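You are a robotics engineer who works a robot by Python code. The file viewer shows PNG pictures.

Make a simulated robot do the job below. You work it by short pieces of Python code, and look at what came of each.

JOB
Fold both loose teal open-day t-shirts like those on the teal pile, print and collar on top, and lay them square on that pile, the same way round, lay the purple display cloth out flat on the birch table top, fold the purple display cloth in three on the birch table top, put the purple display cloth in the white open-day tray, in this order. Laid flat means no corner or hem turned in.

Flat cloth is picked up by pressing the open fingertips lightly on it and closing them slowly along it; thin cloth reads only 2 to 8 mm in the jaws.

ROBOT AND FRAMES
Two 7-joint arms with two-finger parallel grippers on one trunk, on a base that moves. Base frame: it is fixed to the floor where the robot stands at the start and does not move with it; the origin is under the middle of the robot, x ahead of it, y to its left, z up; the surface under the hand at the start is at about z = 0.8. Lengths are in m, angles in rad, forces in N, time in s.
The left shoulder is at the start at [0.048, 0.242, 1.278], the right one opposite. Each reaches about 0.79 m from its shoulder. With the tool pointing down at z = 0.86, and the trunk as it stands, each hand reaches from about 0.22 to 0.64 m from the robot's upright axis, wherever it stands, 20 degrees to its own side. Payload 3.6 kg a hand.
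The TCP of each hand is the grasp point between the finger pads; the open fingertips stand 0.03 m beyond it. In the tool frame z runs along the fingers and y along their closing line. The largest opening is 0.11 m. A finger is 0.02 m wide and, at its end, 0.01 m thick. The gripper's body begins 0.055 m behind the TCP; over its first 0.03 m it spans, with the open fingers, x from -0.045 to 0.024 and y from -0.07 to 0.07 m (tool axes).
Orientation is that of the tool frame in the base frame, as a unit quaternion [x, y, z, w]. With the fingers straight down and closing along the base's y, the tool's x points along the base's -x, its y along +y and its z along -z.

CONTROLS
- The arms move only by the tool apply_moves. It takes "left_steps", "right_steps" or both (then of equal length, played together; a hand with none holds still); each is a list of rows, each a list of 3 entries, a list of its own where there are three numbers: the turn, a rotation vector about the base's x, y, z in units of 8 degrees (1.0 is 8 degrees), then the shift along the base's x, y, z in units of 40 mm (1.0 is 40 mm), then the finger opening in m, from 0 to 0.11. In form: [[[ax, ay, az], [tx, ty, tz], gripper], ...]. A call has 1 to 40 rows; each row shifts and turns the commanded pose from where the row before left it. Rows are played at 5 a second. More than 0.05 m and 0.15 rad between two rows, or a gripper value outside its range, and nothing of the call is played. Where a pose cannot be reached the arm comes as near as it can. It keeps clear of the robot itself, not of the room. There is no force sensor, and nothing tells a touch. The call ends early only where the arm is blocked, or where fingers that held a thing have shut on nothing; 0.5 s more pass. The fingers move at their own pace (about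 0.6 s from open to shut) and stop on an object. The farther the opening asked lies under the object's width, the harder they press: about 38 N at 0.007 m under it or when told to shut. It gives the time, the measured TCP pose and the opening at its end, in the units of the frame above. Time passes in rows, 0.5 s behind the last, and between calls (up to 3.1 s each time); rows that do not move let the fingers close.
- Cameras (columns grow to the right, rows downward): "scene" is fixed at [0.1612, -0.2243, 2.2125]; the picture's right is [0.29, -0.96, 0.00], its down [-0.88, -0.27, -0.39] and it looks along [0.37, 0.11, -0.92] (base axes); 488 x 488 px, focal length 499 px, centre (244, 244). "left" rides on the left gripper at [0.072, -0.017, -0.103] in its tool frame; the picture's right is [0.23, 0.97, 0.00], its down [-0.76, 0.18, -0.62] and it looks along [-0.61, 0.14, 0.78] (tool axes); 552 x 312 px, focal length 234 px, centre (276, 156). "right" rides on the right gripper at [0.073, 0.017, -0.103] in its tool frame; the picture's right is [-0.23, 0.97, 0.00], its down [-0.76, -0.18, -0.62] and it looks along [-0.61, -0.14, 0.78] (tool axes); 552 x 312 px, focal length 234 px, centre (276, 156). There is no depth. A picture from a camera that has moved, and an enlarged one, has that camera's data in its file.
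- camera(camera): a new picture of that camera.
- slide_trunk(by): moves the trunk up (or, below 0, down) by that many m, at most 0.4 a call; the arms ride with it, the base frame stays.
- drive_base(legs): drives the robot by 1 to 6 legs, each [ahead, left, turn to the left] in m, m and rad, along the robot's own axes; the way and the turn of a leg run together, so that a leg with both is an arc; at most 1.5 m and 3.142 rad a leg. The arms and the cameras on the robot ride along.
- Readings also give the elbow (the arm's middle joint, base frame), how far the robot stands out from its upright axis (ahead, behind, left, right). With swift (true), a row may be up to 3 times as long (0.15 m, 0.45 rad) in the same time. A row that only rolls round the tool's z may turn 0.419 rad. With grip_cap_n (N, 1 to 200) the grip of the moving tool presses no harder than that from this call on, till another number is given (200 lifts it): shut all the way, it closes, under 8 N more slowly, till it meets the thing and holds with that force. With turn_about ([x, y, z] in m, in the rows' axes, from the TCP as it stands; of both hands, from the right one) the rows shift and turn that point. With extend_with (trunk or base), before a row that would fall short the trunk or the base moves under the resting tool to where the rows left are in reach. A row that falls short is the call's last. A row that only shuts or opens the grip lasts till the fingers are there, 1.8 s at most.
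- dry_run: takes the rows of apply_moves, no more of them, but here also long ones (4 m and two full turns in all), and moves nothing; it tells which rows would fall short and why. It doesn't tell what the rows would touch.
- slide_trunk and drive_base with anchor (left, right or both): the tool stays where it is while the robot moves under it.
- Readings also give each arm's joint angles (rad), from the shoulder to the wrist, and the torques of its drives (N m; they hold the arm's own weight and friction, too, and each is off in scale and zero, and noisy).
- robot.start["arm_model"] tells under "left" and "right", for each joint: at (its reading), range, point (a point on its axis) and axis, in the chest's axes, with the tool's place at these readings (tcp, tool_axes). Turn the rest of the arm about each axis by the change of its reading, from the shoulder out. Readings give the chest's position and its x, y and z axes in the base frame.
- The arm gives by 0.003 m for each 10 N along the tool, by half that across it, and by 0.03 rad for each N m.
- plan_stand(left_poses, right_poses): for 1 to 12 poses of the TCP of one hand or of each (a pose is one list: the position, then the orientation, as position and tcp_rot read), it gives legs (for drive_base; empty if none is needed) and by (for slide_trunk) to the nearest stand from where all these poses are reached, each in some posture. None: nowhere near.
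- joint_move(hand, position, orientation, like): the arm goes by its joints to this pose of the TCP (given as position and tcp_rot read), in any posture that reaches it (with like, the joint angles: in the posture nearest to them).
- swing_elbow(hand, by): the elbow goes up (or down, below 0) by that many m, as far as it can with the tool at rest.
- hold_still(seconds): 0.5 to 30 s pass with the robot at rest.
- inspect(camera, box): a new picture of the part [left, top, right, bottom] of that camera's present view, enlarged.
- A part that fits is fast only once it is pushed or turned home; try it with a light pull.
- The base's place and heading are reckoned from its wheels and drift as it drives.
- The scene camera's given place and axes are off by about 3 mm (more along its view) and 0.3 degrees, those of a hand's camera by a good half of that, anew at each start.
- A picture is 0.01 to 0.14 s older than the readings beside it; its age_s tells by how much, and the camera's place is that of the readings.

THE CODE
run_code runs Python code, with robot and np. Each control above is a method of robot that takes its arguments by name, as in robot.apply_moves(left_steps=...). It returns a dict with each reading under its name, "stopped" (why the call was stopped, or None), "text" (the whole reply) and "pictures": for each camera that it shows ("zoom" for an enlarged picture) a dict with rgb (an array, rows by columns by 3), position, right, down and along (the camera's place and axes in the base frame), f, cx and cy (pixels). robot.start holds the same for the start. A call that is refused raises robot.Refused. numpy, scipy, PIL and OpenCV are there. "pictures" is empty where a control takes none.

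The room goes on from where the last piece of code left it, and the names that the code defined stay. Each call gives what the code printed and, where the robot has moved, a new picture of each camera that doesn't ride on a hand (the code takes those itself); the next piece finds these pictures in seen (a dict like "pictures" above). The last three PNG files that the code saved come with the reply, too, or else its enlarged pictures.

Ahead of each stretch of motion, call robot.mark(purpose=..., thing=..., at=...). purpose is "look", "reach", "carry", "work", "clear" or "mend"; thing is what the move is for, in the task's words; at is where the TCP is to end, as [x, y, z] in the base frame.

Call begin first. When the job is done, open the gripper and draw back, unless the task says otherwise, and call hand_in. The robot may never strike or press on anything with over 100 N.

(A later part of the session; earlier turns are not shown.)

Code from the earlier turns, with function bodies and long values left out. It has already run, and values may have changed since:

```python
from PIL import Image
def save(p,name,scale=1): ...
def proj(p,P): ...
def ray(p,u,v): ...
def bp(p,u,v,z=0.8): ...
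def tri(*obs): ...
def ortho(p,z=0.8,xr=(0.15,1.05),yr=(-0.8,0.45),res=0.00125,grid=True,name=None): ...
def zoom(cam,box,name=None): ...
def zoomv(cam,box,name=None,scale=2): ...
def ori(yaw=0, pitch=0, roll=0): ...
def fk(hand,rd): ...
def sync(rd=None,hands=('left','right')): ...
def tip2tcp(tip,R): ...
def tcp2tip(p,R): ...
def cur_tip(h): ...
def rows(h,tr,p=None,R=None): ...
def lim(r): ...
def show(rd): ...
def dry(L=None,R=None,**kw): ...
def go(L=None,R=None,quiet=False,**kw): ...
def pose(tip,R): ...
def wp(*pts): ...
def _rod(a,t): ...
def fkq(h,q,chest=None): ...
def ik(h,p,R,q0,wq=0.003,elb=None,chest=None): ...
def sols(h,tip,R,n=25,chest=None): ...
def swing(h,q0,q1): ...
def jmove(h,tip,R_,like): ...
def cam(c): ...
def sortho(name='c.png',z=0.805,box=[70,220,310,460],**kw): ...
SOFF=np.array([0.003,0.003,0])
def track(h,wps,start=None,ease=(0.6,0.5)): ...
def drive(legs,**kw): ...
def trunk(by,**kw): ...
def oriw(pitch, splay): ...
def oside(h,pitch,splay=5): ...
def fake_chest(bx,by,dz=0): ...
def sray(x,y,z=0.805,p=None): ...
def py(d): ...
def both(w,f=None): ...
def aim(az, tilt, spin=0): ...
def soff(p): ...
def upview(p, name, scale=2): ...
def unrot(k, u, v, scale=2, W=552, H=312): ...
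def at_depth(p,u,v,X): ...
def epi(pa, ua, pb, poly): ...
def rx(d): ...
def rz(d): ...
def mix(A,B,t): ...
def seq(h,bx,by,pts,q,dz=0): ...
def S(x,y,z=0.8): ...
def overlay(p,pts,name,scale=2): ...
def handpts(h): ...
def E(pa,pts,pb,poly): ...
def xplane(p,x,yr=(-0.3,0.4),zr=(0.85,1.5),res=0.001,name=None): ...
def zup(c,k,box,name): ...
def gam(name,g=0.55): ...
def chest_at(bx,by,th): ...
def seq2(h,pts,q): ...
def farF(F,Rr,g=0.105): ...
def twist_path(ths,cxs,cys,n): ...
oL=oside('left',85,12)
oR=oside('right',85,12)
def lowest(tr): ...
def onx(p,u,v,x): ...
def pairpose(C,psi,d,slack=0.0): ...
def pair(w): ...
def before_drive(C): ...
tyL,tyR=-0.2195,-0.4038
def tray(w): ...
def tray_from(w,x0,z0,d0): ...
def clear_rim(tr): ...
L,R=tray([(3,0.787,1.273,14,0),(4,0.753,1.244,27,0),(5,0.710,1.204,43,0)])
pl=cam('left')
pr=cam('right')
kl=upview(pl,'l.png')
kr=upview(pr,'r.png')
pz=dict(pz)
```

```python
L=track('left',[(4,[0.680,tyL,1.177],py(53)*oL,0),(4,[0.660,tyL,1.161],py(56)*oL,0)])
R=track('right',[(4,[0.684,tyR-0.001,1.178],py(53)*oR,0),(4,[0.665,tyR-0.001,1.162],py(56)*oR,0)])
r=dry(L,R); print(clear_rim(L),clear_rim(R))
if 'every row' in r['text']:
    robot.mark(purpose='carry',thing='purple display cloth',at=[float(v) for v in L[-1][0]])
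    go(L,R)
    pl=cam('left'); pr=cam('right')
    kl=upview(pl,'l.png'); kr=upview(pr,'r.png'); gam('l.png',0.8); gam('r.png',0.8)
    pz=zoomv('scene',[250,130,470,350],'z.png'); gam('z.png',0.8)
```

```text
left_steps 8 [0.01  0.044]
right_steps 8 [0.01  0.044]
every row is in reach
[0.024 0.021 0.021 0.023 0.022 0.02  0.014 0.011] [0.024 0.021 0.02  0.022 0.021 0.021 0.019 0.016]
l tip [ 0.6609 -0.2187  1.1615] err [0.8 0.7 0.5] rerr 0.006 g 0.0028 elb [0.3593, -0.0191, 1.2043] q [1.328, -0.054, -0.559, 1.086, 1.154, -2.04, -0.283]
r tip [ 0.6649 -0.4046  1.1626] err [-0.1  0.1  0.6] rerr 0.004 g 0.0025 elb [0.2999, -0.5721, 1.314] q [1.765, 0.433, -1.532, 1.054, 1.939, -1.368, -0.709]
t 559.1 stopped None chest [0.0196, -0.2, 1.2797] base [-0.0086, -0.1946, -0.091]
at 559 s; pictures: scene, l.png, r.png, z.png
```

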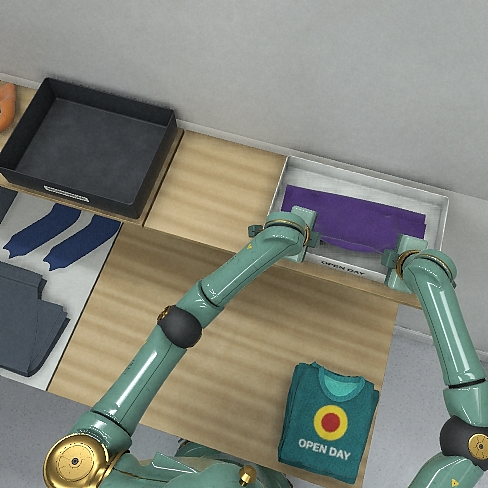

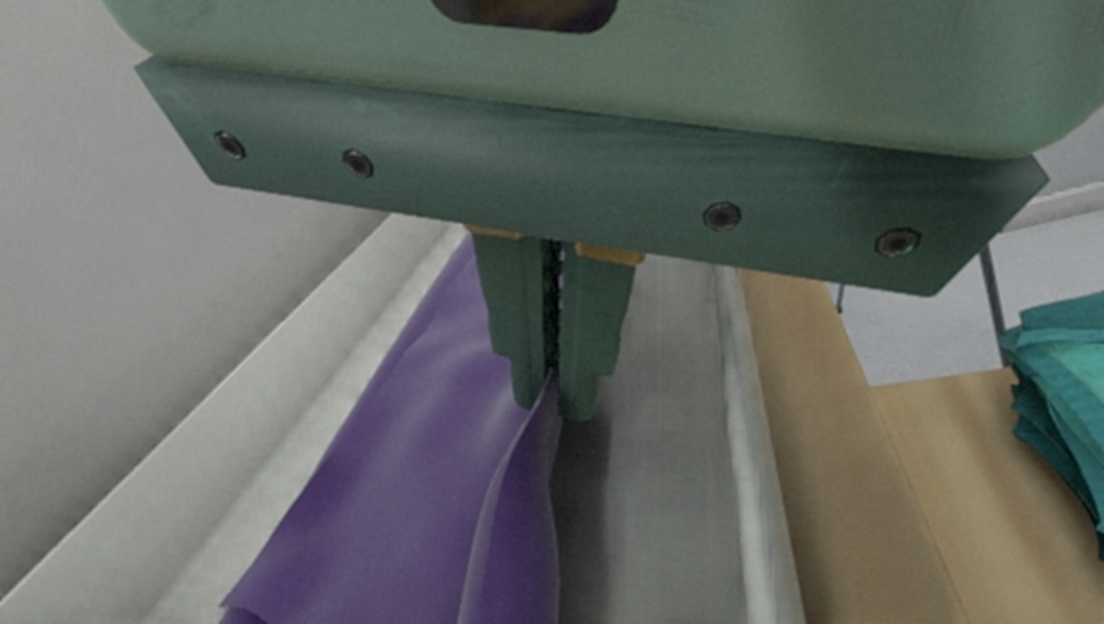

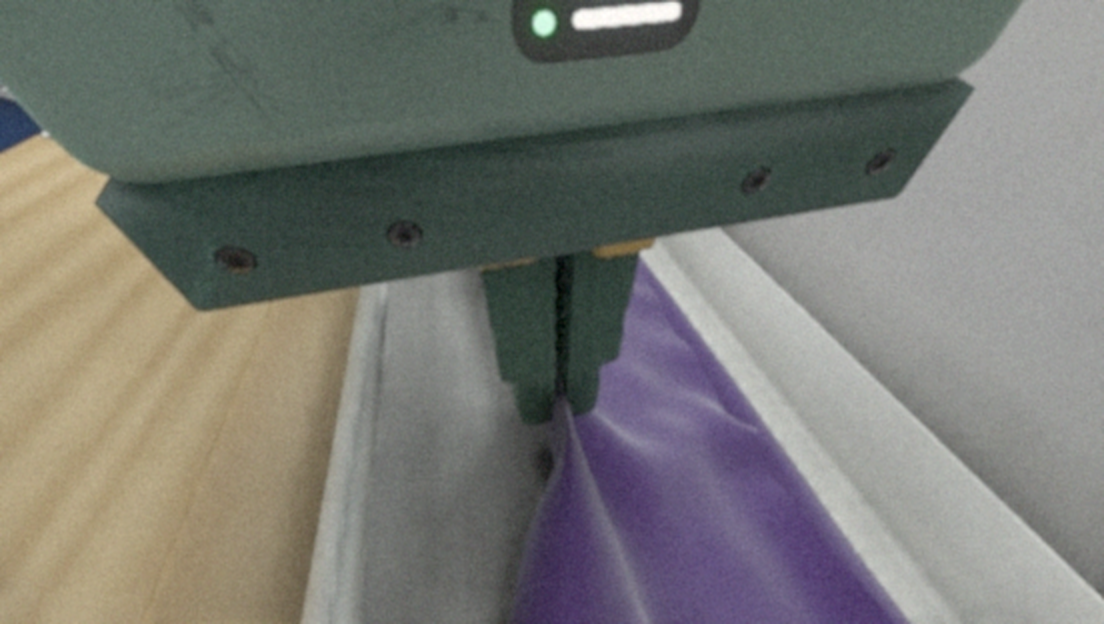

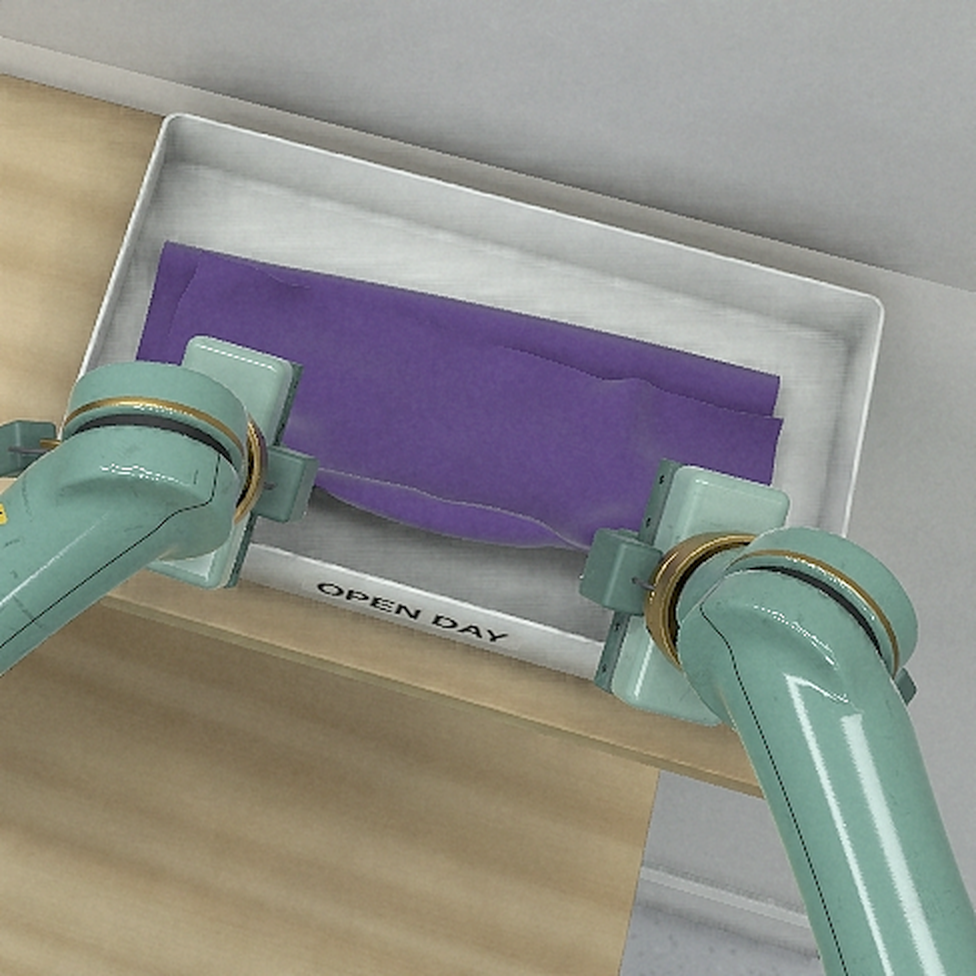

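```python
L=track('left',[(2,[0.664,tyL,1.163],py(56)*oL,0.024),(3,[0.653,tyL,1.184],py(56)*oL,0.028),(4,[0.625,tyL+0.003,1.245],py(52)*oL,0.035),(7,[0.545,tyL+0.02,1.31],py(40)*oL,0.06)])
R=track('right',[(2,[0.669,tyR-0.001,1.164],py(56)*oR,0.024),(3,[0.658,tyR-0.001,1.185],py(56)*oR,0.028),(4,[0.630,tyR-0.004,1.246],py(52)*oR,0.035),(7,[0.55,tyR-0.02,1.31],py(40)*oR,0.06)])
def clear_rim2(tr):
    out=[]
    for p,Rr,gr in tr:
        g=np.array([[x,y,z] for x in(-0.045,0.024) for y in np.linspace(-0.07,0.07,29) for z in np.linspace(-0.055,-0.13,8)]+[[x,s*(gr/2+(0.01 if z>0.005 else 0.018)),z] for x in(-0.01,0.01) for s in(-1,1) for z in np.linspace(0.03,-0.055,18)])
        P=Rr.apply(g)+p; dx=np.abs(P[:,0]-0.603)-0.005; dz=P[:,2]-1.191
        out.append(np.hypot(np.maximum(dx,0),np.maximum(dz,0)).min())
    return np.round(out,3)
print(clear_rim2(L),clear_rim2(R))
r=dry(L,R)
```

```text
[0.009 0.005 0.005 0.005 0.004 0.012 0.014 0.024 0.037 0.048 0.06  0.074
 0.088 0.101 0.112 0.12 ] [0.014 0.01  0.01  0.009 0.009 0.014 0.019 0.026 0.038 0.048 0.059 0.072
 0.085 0.098 0.109 0.116]
left_steps 16 [0.019 0.03 ]
right_steps 16 [0.019 0.03 ]
every row is in reach
at 559 s; pictures: scene
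```

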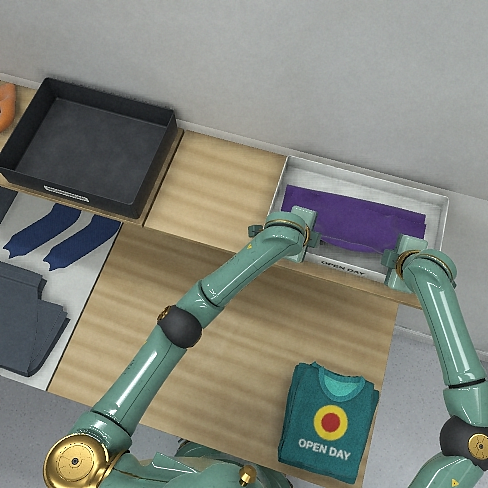

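```python
L=track('left',[(2,[0.664,tyL,1.163],py(56)*oL,0.022),(3,[0.656,tyL,1.186],py(56)*oL,0.026),(4,[0.628,tyL+0.003,1.247],py(52)*oL,0.035),(7,[0.545,tyL+0.02,1.31],py(40)*oL,0.06)])
R=track('right',[(2,[0.669,tyR-0.001,1.164],py(56)*oR,0.022),(3,[0.661,tyR-0.001,1.187],py(56)*oR,0.026),(4,[0.633,tyR-0.004,1.248],py(52)*oR,0.035),(7,[0.55,tyR-0.02,1.31],py(40)*oR,0.06)])
print(clear_rim2(L).min(),clear_rim2(R).min())
robot.mark(purpose='clear',thing='purple display cloth',at=[float(v) for v in L[-1][0]])
go(L,R)
pl=cam('left'); pr=cam('right')
kl=upview(pl,'l.png'); kr=upview(pr,'r.png'); gam('l.png',0.8); gam('r.png',0.8)
ps=sortho('t.png',1.15,[250,140,460,310],xr=(0.55,0.88),yr=(-0.56,-0.08),res=0.0005); gam('t.png',0.7)
```

```text
0.006 0.011
l tip [ 0.5448 -0.1985  1.3116] err [-0.2  1.   1.6] rerr 0.007 g 0.0599 elb [0.3731, 0.06, 1.27] q [1.559, 0.223, -0.815, 1.761, 1.752, -2.468, 0.447]
r tip [ 0.5498 -0.4236  1.3103] err [-0.2  0.2  0.3] rerr 0.002 g 0.0596 elb [0.211, -0.67, 1.3699] q [2.053, 0.827, -1.503, 1.778, 1.859, -1.426, -0.325]
t 563.6 stopped None chest [0.0195, -0.2, 1.2785] base [-0.0086, -0.1946, -0.091]
at 564 s; pictures: scene, l.png, r.png, t.png
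```

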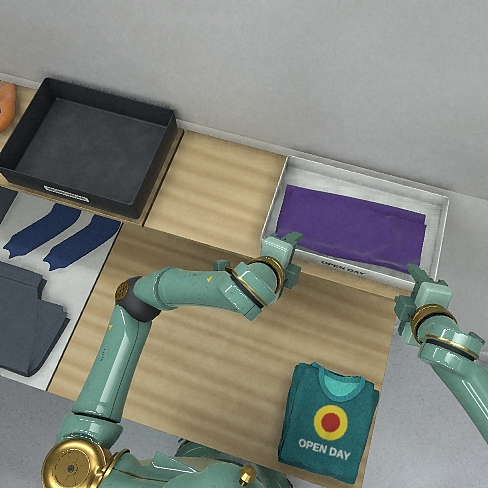

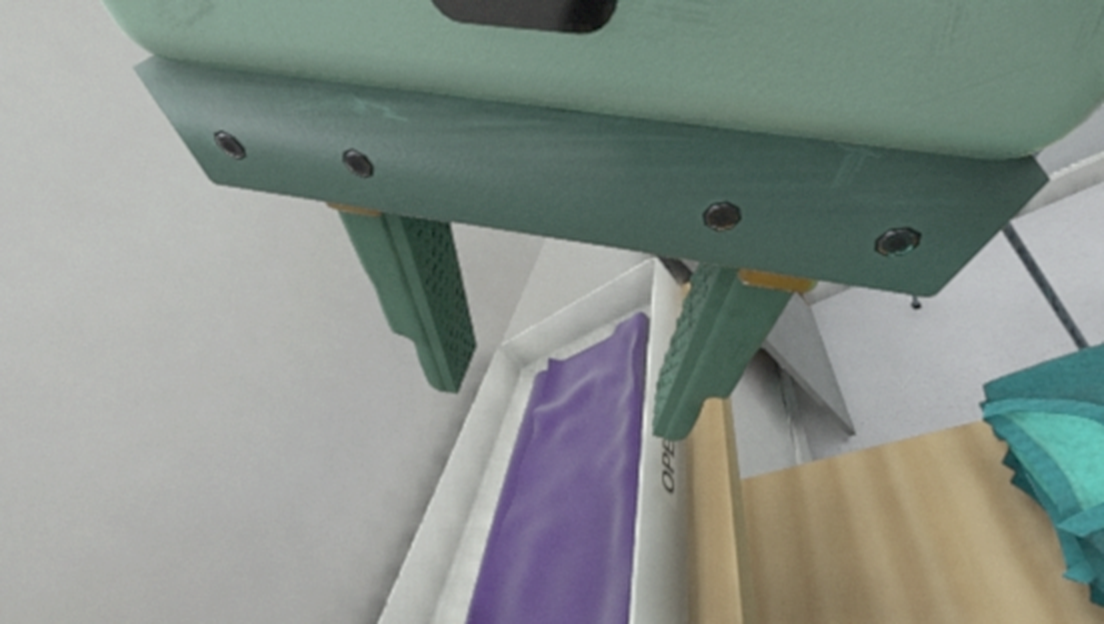

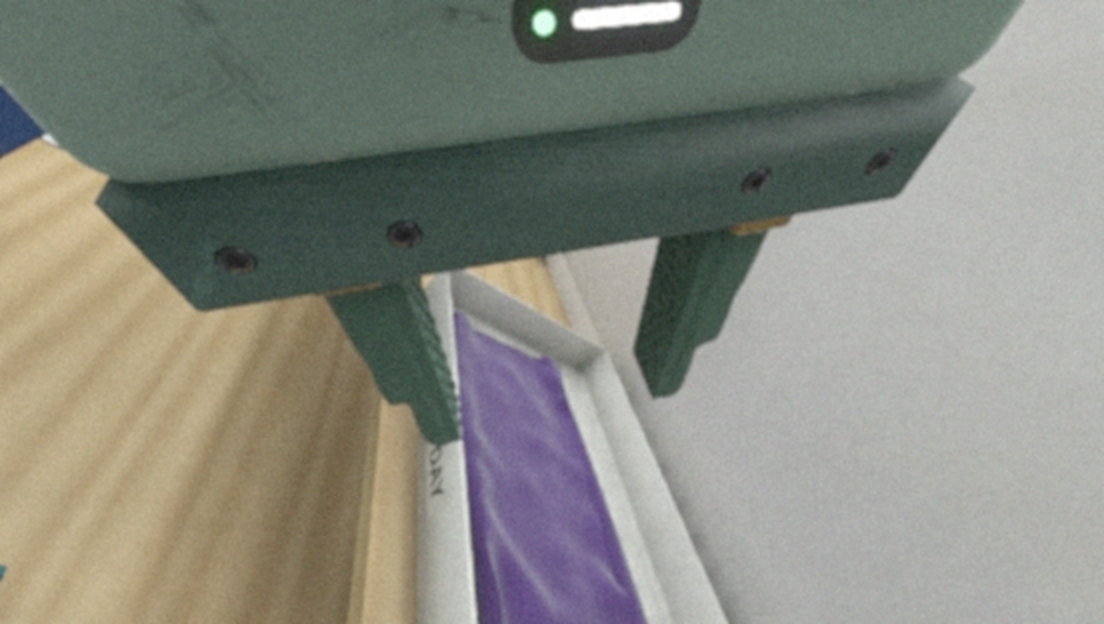

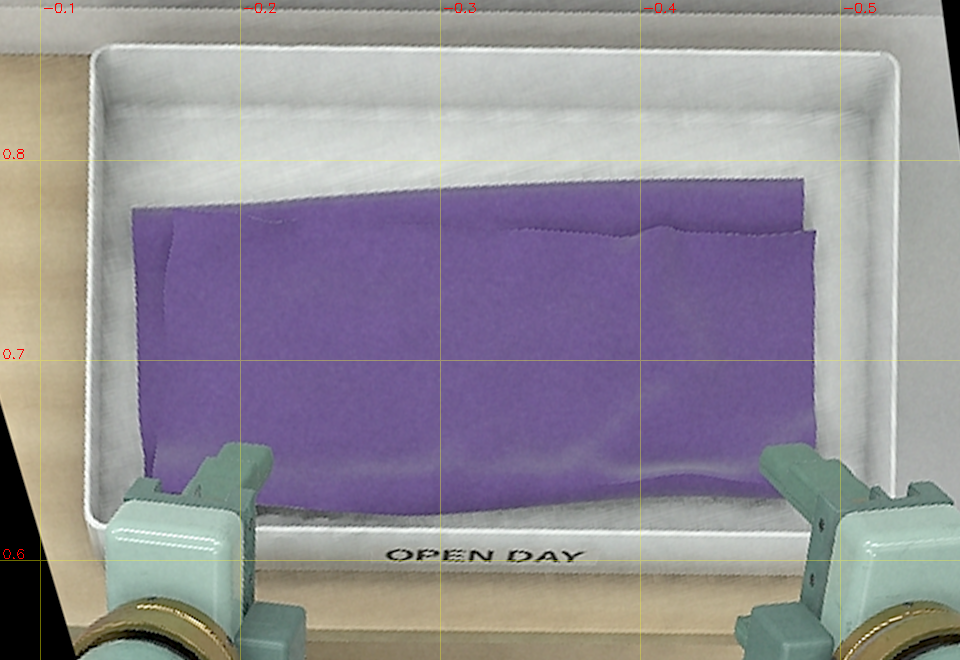

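```python
zup('left',kl,[420,280,720,624],'l.png'); gam('l.png',0.8)
zup('right',kr,[400,260,720,624],'r.png'); gam('r.png',0.8)
zoomv('scene',[262,160,442,300],'z.png'); gam('z.png',0.7)
```

```text
at 564 s; pictures: l.png, r.png, z.png
```

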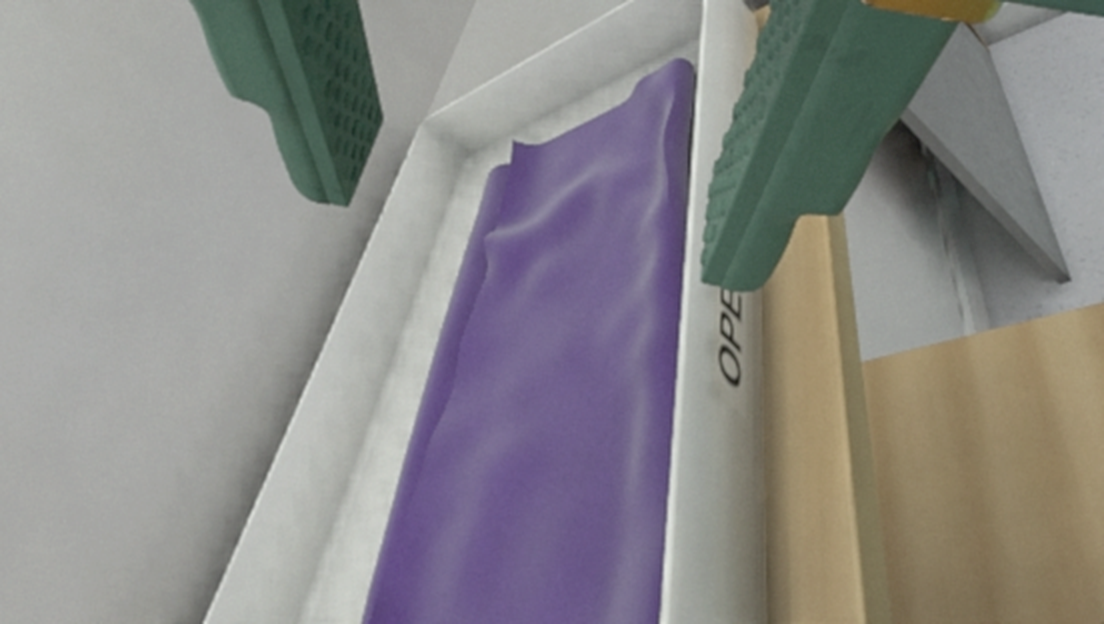

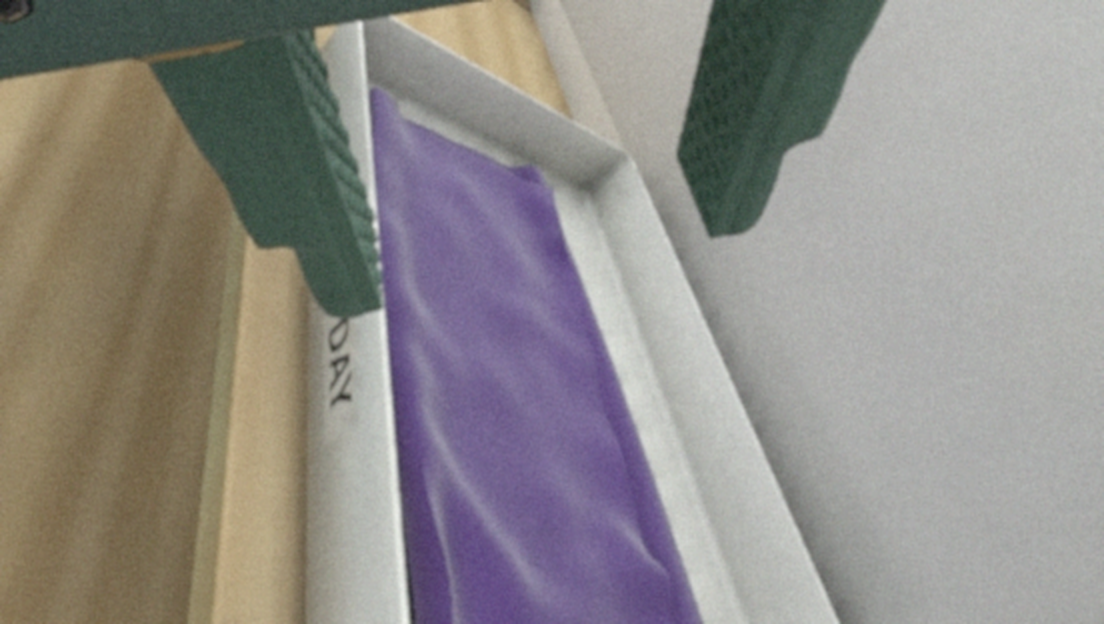

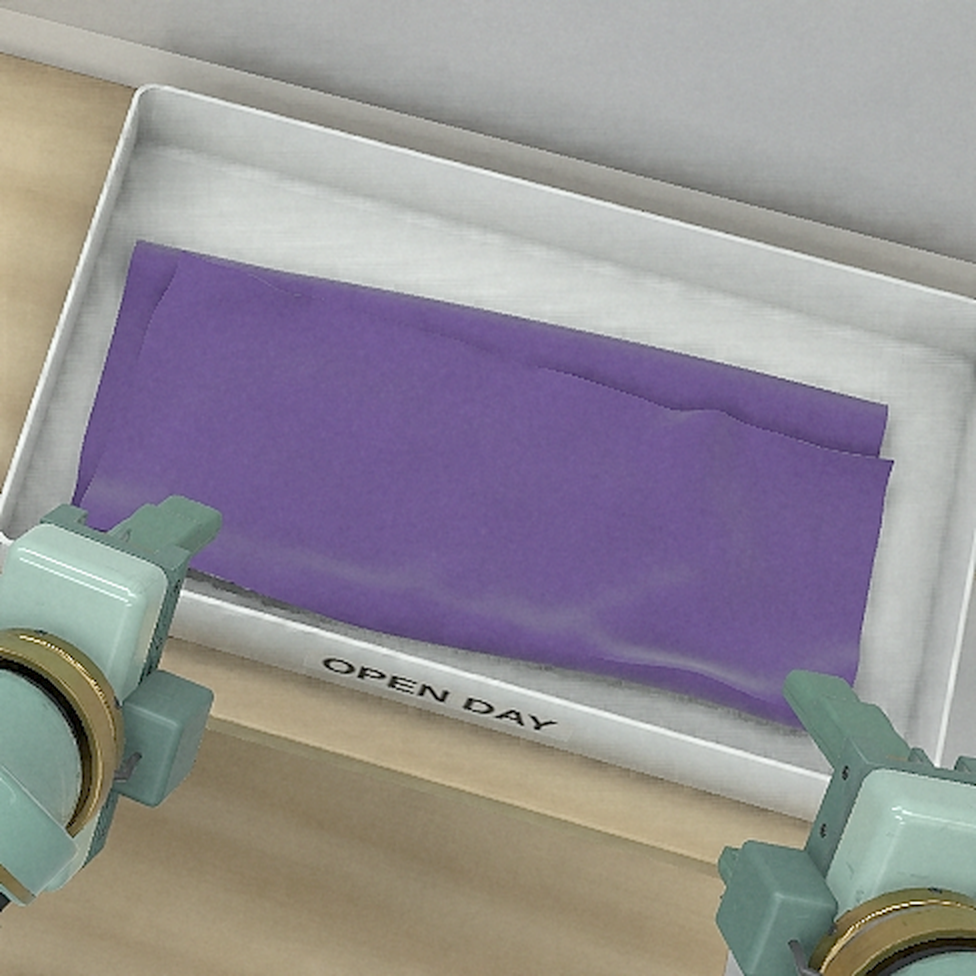

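```python
s0=np.asarray(robot.start['pictures']['scene']['rgb']).astype(np.uint8); s1=np.asarray(cam('scene')['rgb']).astype(np.uint8)
Image.fromarray(np.hstack([s0,s1])).resize((1952,976),Image.LANCZOS).save('cmp.png')
zoomv('scene',[265,345,400,488],'p.png')
```

```text
at 564 s; pictures: cmp.png, p.png
```

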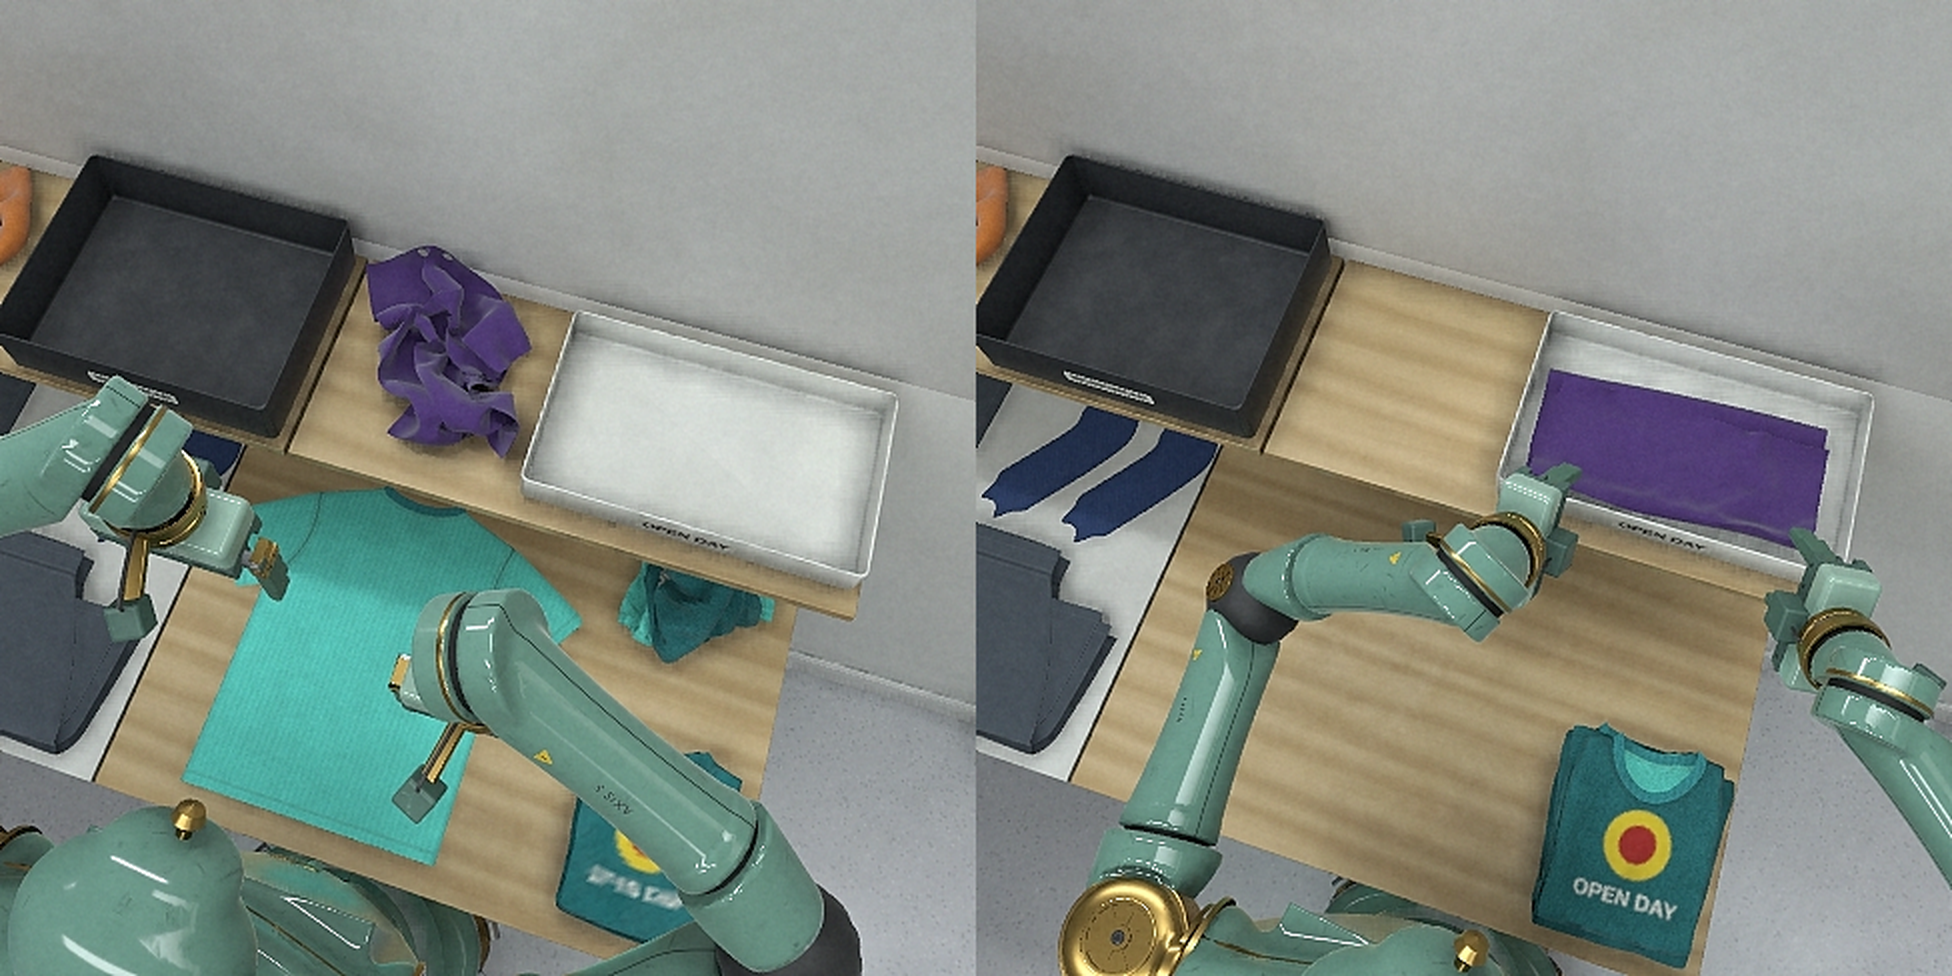

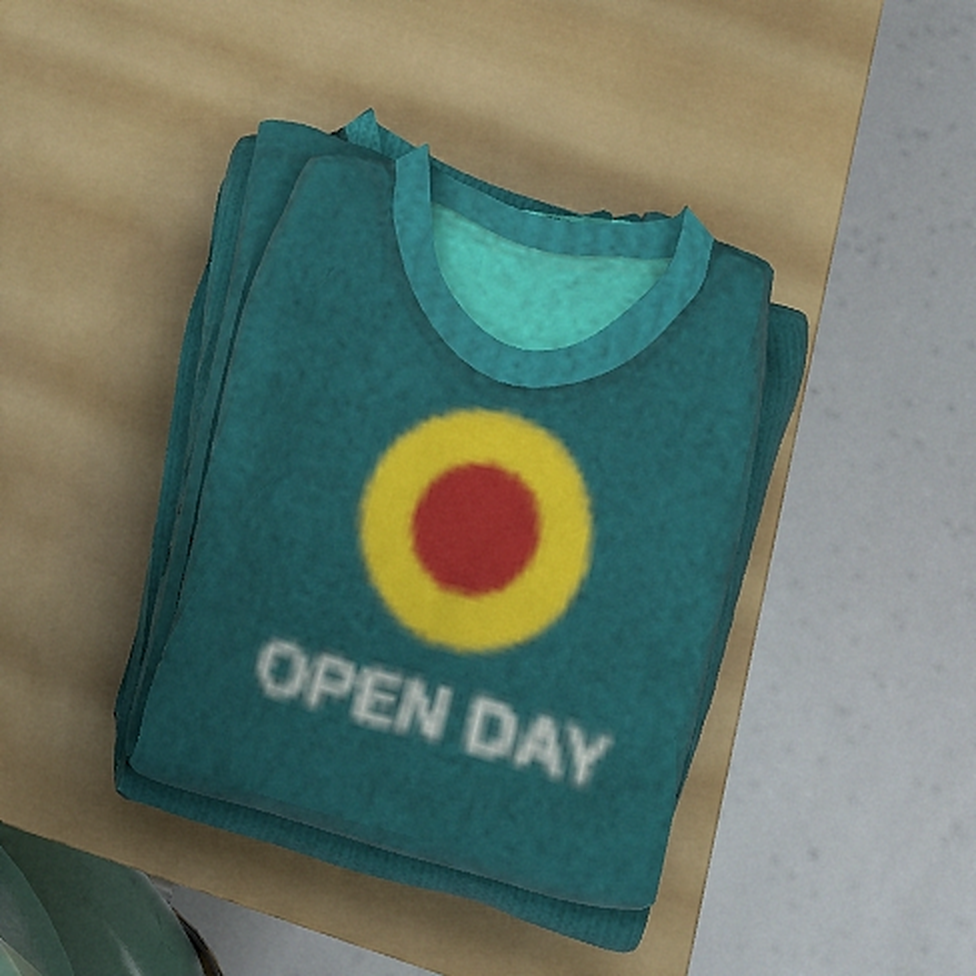

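Request:
hand_in()

```text
Handed in.
```

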